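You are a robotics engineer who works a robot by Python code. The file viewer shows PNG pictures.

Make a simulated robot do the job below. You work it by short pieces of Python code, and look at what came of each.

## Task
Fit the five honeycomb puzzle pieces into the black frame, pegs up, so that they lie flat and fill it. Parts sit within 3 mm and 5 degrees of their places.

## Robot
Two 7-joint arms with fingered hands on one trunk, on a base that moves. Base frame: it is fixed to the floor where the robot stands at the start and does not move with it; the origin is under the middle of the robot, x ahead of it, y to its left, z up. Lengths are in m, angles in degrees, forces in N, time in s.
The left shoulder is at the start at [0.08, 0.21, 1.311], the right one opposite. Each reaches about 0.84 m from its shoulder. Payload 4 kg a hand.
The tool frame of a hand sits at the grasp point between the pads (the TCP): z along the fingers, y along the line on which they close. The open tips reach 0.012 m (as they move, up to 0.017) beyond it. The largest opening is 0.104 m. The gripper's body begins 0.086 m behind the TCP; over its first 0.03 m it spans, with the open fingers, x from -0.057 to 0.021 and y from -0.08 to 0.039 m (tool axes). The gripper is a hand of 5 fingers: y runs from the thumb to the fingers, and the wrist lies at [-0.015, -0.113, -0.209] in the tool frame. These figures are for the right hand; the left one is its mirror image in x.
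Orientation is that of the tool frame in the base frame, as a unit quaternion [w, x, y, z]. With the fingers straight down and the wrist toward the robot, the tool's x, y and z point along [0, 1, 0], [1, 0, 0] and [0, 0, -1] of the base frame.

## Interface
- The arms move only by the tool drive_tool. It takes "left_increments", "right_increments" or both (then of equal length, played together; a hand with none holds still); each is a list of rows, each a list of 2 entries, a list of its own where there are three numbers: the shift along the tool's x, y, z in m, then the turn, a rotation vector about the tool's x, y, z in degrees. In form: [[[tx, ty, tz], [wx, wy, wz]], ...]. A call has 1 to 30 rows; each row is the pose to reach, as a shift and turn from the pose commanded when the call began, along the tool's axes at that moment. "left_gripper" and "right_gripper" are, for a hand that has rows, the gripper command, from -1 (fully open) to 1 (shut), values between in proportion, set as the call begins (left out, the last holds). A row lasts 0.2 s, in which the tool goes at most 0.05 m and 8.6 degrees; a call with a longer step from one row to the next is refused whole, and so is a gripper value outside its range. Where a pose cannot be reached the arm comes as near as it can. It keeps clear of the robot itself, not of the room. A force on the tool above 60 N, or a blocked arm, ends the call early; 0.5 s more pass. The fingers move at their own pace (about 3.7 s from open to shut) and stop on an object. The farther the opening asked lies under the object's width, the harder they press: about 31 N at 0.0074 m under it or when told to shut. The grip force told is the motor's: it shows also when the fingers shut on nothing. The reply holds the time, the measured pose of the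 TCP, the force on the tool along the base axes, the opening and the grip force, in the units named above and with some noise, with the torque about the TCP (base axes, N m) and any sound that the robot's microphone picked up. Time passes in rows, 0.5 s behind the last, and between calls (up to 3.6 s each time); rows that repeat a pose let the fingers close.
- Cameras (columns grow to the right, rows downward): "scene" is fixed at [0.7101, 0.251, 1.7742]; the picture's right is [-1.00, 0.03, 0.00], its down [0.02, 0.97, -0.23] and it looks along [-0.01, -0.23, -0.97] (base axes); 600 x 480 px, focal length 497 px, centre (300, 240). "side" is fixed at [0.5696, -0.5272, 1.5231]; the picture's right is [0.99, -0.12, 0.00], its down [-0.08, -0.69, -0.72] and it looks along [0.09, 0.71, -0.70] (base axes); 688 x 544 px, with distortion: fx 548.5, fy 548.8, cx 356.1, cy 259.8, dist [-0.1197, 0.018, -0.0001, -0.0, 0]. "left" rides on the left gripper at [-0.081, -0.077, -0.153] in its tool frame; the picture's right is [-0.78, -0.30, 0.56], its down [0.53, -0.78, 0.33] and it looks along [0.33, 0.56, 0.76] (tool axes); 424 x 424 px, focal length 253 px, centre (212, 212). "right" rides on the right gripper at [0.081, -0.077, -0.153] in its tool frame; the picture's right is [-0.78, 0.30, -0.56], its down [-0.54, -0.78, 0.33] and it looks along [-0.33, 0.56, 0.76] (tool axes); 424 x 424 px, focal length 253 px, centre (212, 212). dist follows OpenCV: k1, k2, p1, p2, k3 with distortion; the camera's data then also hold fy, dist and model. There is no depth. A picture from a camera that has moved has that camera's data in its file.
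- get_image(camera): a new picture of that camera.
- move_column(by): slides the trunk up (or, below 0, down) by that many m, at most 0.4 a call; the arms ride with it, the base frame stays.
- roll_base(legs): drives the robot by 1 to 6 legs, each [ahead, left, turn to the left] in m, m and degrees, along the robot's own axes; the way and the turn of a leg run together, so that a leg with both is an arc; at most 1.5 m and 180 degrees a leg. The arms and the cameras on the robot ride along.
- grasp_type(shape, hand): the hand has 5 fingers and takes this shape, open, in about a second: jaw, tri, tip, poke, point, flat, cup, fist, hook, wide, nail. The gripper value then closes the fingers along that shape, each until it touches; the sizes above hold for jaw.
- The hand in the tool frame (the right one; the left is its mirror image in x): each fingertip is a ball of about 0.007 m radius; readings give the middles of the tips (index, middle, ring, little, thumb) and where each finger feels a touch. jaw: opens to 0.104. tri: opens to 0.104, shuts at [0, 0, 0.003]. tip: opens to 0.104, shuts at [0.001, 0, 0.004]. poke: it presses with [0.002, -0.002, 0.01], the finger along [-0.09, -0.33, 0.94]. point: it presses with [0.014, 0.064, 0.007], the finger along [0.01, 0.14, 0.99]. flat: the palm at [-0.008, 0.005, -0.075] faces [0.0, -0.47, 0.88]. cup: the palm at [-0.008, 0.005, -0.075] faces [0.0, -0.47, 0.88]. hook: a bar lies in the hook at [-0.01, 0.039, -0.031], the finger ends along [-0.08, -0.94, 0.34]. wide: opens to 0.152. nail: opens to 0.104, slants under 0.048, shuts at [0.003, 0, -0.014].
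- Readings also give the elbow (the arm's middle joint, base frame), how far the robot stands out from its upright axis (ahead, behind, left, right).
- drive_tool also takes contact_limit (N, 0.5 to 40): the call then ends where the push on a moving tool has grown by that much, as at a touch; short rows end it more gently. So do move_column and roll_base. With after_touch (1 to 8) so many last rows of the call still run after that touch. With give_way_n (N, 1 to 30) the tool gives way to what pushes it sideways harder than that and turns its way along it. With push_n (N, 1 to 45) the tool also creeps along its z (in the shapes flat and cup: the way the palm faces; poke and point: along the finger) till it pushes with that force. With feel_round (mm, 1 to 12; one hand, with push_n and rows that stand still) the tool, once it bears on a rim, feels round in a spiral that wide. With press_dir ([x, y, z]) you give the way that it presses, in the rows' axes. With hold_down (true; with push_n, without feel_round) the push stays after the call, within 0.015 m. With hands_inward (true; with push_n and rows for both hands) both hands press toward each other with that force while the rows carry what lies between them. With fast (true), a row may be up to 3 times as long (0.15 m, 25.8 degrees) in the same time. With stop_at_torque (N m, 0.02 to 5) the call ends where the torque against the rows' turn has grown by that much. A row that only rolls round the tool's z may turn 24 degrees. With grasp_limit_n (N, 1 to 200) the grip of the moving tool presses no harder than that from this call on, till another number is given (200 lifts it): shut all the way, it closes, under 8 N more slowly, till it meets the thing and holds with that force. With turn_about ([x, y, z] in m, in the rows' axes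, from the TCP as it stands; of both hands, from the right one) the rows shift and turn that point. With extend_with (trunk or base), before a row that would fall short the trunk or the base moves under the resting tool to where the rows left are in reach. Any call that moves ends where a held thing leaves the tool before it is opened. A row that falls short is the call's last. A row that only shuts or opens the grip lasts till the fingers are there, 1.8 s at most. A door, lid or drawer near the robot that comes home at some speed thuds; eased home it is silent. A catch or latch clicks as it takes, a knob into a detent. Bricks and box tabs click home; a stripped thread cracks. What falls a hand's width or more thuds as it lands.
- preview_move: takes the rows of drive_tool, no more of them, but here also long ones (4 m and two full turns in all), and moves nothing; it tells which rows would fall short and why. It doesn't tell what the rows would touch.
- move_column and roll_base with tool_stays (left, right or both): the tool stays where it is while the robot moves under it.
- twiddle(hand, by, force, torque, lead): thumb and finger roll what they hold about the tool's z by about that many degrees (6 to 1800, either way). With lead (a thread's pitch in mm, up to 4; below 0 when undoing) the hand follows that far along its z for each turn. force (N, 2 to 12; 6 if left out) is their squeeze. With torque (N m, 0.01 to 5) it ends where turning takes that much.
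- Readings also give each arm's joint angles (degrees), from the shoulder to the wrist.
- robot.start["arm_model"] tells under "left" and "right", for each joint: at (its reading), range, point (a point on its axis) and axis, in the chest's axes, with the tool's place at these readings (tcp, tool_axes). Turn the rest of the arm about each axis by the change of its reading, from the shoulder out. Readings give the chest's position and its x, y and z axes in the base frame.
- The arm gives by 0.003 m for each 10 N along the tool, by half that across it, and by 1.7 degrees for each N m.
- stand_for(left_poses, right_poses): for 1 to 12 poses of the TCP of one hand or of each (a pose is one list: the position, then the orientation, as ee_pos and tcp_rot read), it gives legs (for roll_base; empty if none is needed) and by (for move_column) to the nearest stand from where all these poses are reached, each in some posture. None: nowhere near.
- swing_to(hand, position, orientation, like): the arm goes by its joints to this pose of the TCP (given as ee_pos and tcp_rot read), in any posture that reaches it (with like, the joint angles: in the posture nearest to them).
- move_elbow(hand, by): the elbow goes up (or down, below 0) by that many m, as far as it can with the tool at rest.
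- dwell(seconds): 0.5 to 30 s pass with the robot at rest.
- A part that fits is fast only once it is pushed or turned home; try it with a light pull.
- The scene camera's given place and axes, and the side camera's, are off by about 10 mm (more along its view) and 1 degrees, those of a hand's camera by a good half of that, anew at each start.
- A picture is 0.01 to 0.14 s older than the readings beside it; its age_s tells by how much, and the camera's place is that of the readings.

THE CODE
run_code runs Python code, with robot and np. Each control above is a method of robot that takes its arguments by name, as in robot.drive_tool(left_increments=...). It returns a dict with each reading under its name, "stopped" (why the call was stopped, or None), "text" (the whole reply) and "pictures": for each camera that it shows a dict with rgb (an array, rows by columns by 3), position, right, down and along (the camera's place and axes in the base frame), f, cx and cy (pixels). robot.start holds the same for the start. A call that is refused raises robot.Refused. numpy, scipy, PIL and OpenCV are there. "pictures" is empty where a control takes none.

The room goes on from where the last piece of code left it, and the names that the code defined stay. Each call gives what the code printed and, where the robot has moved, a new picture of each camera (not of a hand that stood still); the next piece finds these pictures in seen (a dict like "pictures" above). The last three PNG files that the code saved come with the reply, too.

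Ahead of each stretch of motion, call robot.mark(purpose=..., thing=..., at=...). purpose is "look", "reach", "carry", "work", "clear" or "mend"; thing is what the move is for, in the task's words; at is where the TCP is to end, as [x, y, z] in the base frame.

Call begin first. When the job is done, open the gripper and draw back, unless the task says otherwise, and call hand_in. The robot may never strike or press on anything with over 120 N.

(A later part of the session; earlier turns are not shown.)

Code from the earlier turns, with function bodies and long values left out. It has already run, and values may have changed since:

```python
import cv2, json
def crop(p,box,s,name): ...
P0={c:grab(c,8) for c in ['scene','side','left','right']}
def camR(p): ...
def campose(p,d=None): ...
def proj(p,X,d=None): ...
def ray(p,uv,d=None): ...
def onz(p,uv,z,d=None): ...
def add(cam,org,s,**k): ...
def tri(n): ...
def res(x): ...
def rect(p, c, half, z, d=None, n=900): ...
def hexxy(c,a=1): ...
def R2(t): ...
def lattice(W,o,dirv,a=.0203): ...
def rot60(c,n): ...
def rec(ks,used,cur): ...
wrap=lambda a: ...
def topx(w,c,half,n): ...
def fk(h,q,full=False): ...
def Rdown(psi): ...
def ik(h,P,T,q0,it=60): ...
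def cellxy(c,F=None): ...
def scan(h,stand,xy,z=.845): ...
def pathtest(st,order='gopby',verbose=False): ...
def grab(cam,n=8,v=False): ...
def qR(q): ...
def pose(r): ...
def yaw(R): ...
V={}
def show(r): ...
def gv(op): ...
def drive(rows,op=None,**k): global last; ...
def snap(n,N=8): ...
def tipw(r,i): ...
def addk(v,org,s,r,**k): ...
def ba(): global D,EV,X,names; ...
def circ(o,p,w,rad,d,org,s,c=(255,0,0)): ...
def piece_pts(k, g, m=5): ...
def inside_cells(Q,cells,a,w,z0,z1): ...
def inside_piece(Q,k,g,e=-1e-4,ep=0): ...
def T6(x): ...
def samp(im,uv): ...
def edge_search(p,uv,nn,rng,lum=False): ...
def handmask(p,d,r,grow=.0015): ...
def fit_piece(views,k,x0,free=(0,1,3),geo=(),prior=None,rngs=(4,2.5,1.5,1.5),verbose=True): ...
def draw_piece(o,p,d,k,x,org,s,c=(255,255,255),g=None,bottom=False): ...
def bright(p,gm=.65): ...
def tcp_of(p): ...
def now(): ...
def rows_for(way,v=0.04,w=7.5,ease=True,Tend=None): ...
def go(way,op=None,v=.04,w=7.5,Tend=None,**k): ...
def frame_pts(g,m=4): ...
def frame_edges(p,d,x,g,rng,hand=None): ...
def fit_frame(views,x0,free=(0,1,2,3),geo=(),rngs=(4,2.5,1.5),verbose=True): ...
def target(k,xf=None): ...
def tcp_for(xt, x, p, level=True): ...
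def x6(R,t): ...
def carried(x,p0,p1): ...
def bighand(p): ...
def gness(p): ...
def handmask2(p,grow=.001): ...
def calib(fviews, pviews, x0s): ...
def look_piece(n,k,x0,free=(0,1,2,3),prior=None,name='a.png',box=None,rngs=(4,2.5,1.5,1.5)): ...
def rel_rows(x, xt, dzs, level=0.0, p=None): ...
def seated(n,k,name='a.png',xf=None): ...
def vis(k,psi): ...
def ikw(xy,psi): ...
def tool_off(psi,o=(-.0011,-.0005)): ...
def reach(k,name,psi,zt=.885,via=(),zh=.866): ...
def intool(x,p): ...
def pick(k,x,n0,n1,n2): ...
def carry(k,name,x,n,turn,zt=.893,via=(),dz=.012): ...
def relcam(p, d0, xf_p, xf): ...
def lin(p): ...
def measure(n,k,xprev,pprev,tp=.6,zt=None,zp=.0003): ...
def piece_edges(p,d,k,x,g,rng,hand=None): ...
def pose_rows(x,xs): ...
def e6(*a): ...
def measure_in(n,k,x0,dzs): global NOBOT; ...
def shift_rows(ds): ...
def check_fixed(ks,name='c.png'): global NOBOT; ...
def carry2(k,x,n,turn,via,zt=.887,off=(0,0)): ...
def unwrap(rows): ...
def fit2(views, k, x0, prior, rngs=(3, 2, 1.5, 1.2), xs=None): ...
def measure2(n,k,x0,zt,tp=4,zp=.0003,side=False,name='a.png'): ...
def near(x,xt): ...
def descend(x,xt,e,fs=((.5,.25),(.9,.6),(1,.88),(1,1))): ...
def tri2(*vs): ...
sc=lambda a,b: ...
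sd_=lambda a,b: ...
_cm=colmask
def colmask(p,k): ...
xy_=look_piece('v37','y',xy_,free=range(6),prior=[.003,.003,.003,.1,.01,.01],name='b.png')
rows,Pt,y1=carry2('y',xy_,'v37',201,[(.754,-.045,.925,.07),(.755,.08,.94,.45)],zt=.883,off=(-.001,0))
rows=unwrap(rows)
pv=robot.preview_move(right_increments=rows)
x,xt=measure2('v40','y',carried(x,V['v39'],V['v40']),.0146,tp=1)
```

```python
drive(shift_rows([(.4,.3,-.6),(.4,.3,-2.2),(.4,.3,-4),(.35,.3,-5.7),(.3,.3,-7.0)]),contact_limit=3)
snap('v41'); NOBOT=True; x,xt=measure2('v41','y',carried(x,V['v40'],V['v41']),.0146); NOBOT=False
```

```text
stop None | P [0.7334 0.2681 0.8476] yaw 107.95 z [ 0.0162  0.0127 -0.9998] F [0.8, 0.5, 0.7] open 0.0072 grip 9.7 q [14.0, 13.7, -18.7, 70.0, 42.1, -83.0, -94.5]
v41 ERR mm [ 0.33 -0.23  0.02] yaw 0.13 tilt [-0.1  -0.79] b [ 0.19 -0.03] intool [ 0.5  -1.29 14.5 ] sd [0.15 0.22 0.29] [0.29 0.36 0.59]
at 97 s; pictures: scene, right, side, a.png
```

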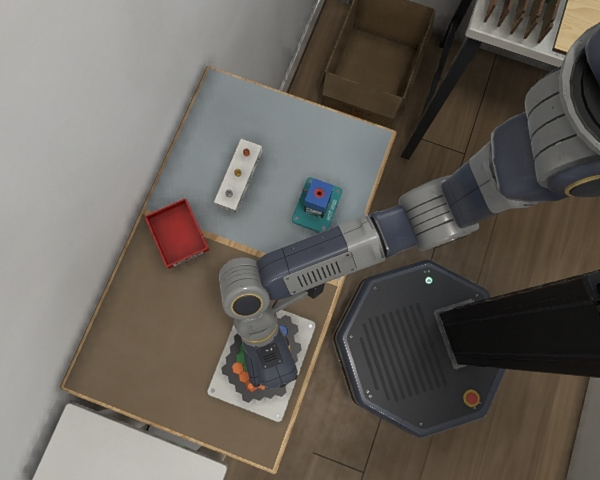

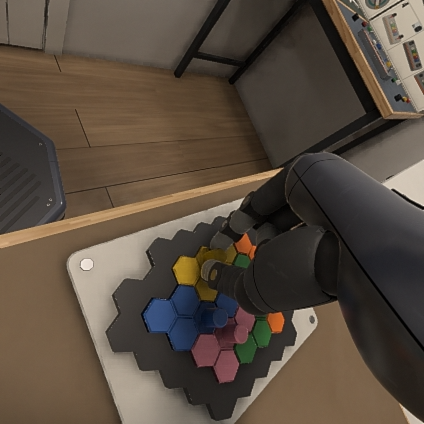

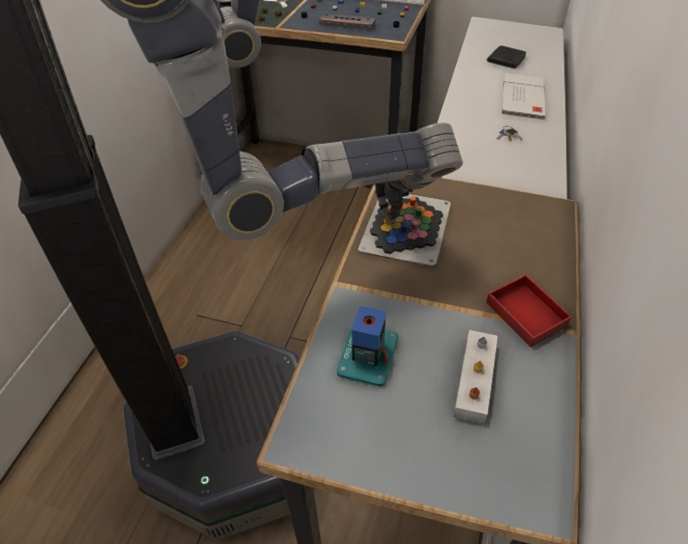

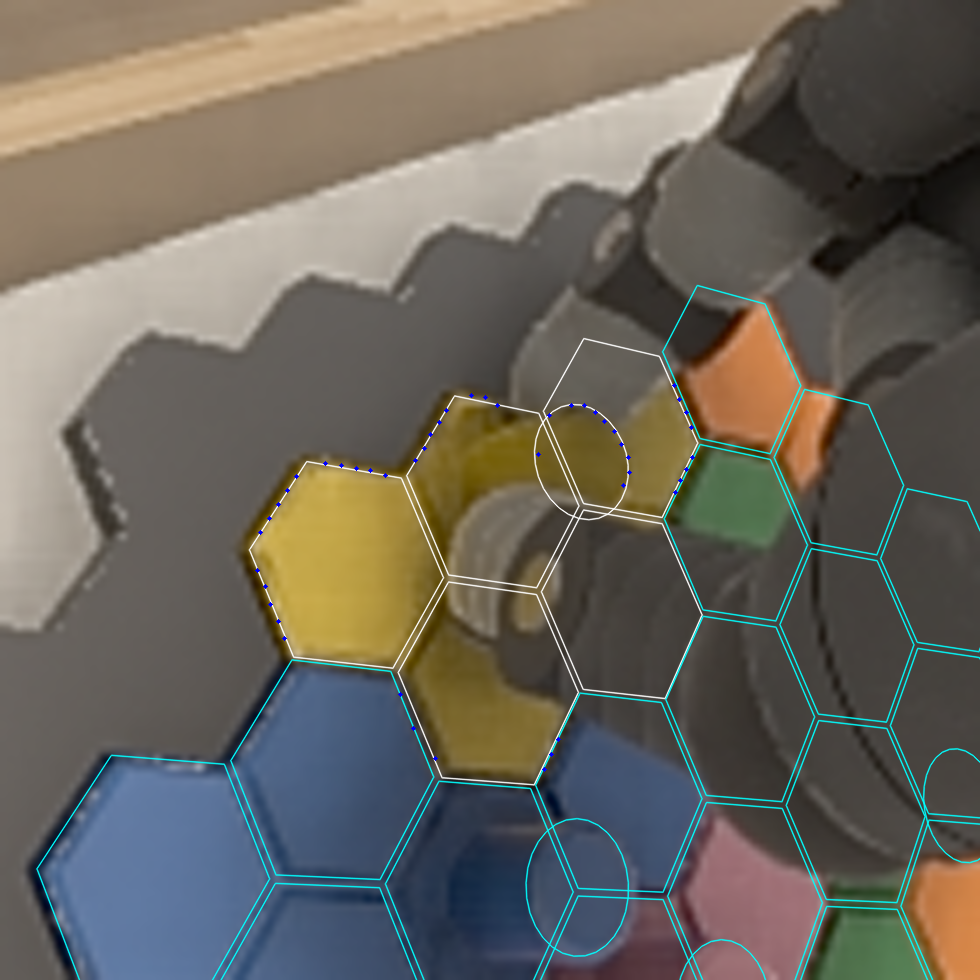

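```python
P,R=now()
rows=rows_for([(P[0],P[1],.885,yaw(R)),(.635,.26,.965,80)],v=np.array([.015,.03]))
pv=robot.preview_move(right_increments=rows); print(pv['text'][:200])
if pv['text'].startswith('every row'):
    robot.mark(purpose='clear',thing='yellow puzzle piece',at=[0.635,0.26,0.965])
    drive([[[0,0,0],[0,0,0]]],op=0.023)
    drive(shift_rows([(0,0,8),(0,0,22),(0,0,36)]))
    go([(.635,.26,.965,80)],op=.104,v=.02)
    placed=['g','o','p','b','y']; scF,sdF=check_fixed(placed); snap('v42')
    crop(V['v42'],(0,0,424,424),2,'a.png')
    d=np.abs(scF['f32']-P0['scene']['f32']*scF['f32'][60:300,150:330].mean()/P0['scene']['f32'][60:300,150:330].mean()).max(2); crop(np.clip(d*4,0,255).astype(np.uint8),(40,40,440,480),2,'b.png')
```

```text
every row is in reach
right fingertips at the last pose, as now bent (base frame): [[0.635, 0.27, 0.962], [0.644, 0.256, 1.025], [0.66, 0.251, 1.032], [0.671, 0.248, 1.036], [0.633, 0.249, 0.963]]
stop None | P [0.734  0.2684 0.8478] yaw 107.95 z [ 0.0162  0.0127 -0.9998] F [0.2, 0.7, 1.1] open 0.0214 grip 0.0 q [14.0, 13.7, -18.7, 69.9, 42.1, -82.9, -94.5]
stop None | P [0.7333 0.2691 0.8845] yaw 107.95 z [ 0.0162  0.0127 -0.9998] F [0.3, 0.9, -0.5] open 0.0214 grip 0.0 q [14.2, 13.7, -18.5, 76.9, 41.7, -88.4, -90.2]
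stop None | P [0.6355 0.2601 0.9661] yaw 79.67 z [-0.0036  0.0043 -1.    ] F [0.7, 0.0, -0.3] open 0.0915 grip 0.0 q [17.3, -13.4, -20.0, 116.5, 28.3, -85.9, -60.6]
g [0.44 0.52 0.  ] -0.23 [0. 0.] [100]
g [-0.05  0.47  0.  ] -0.07 [0. 0.] [79]
g [0.32 0.54 0.4 ] -0.17 [ 0.25 -0.2 ] [101, 81]
o [-0.14  0.18  0.  ] 0.33 [0. 0.] [83]
o [0.15 0.71 0.  ] 0.04 [0. 0.] [84]
o [0.02 0.21 0.84] -0.03 [ 1.24 -0.67] [93, 83]
p [0.46 0.65 0.  ] -0.24 [0. 0.] [98]
p [0.51 1.76 0.  ] -0.04 [0. 0.] [78]
p [0.39 0.7  0.63] -0.1 [-0.08  0.44] [86, 78]
b [0.35 0.11 0.  ] 0.33 [0. 0.] [104]
b [0.73 1.11 0.  ] 0.17 [0. 0.] [54]
b [0.36 0.16 0.84] 0.31 [-0.34  0.21] [103, 56]
y [ 0.47 -0.11  0.  ] -0.2 [0. 0.] [104]
y [0.56 0.85 0.  ] -0.86 [0. 0.] [61]
y [ 0.45 -0.1   0.56] -0.32 [-0.34  0.62] [104, 62]
at 104 s; pictures: scene, right, side, c.png, a.png, b.png
```

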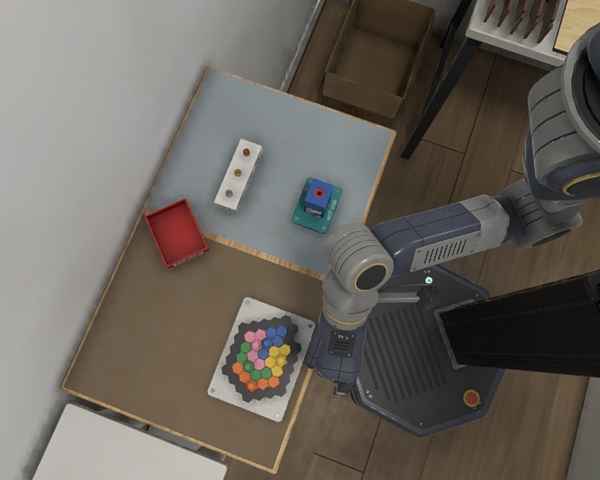

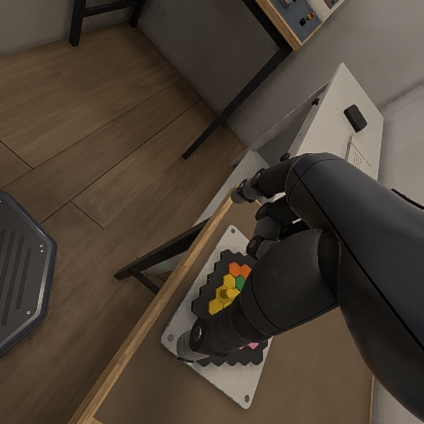

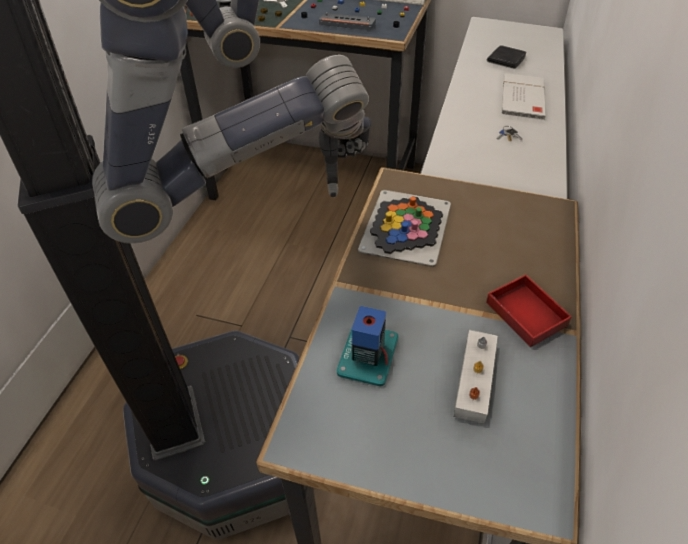

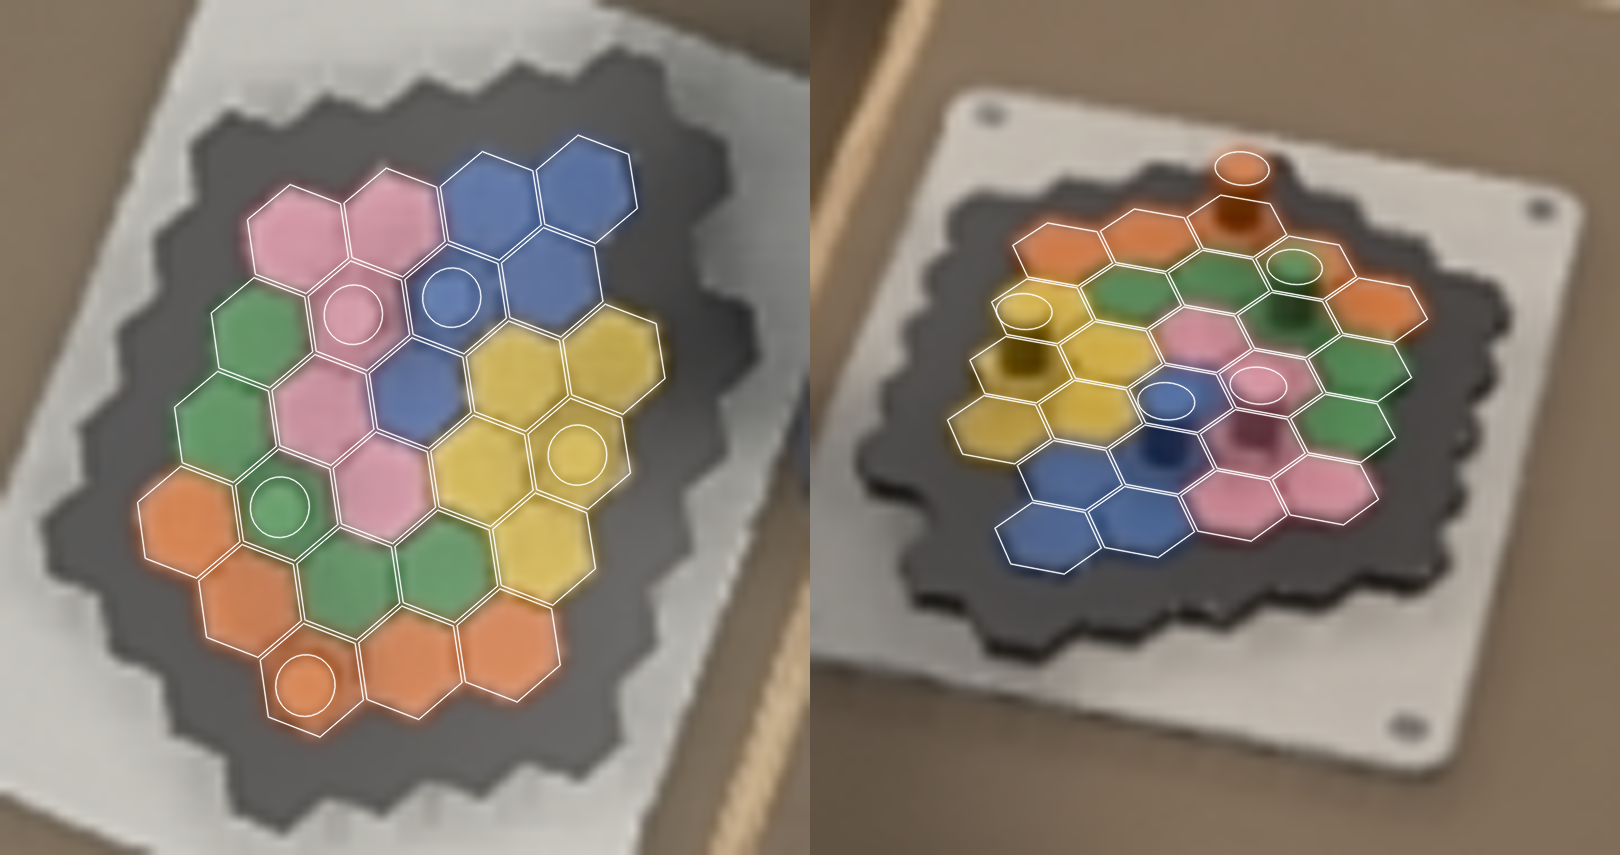

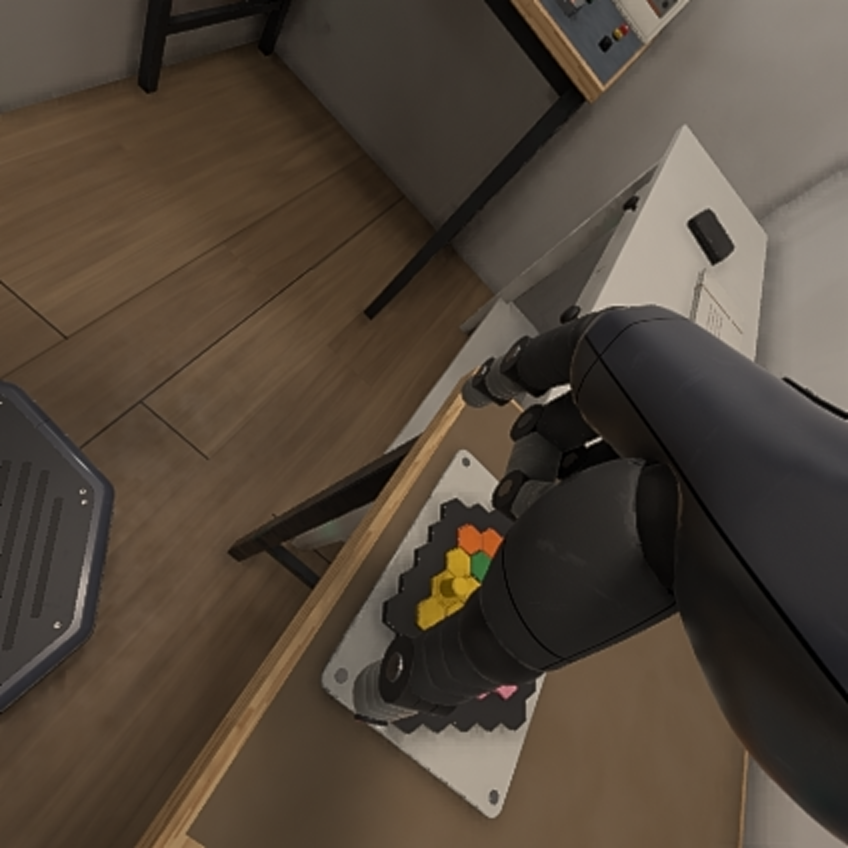

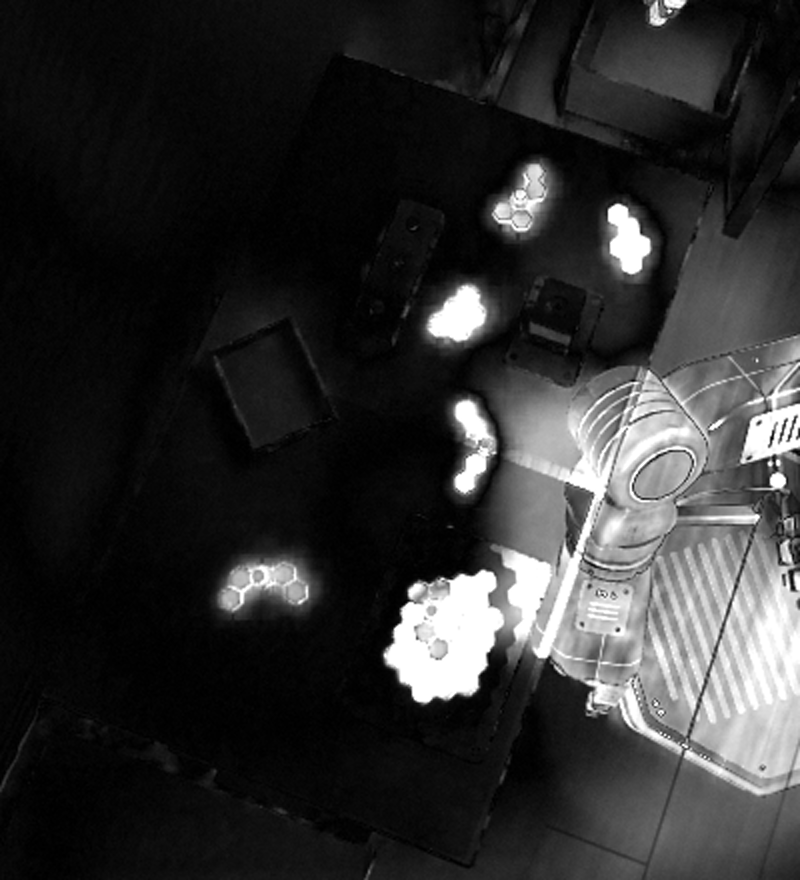

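Request:
hand_in()

```text
Handed in.
```

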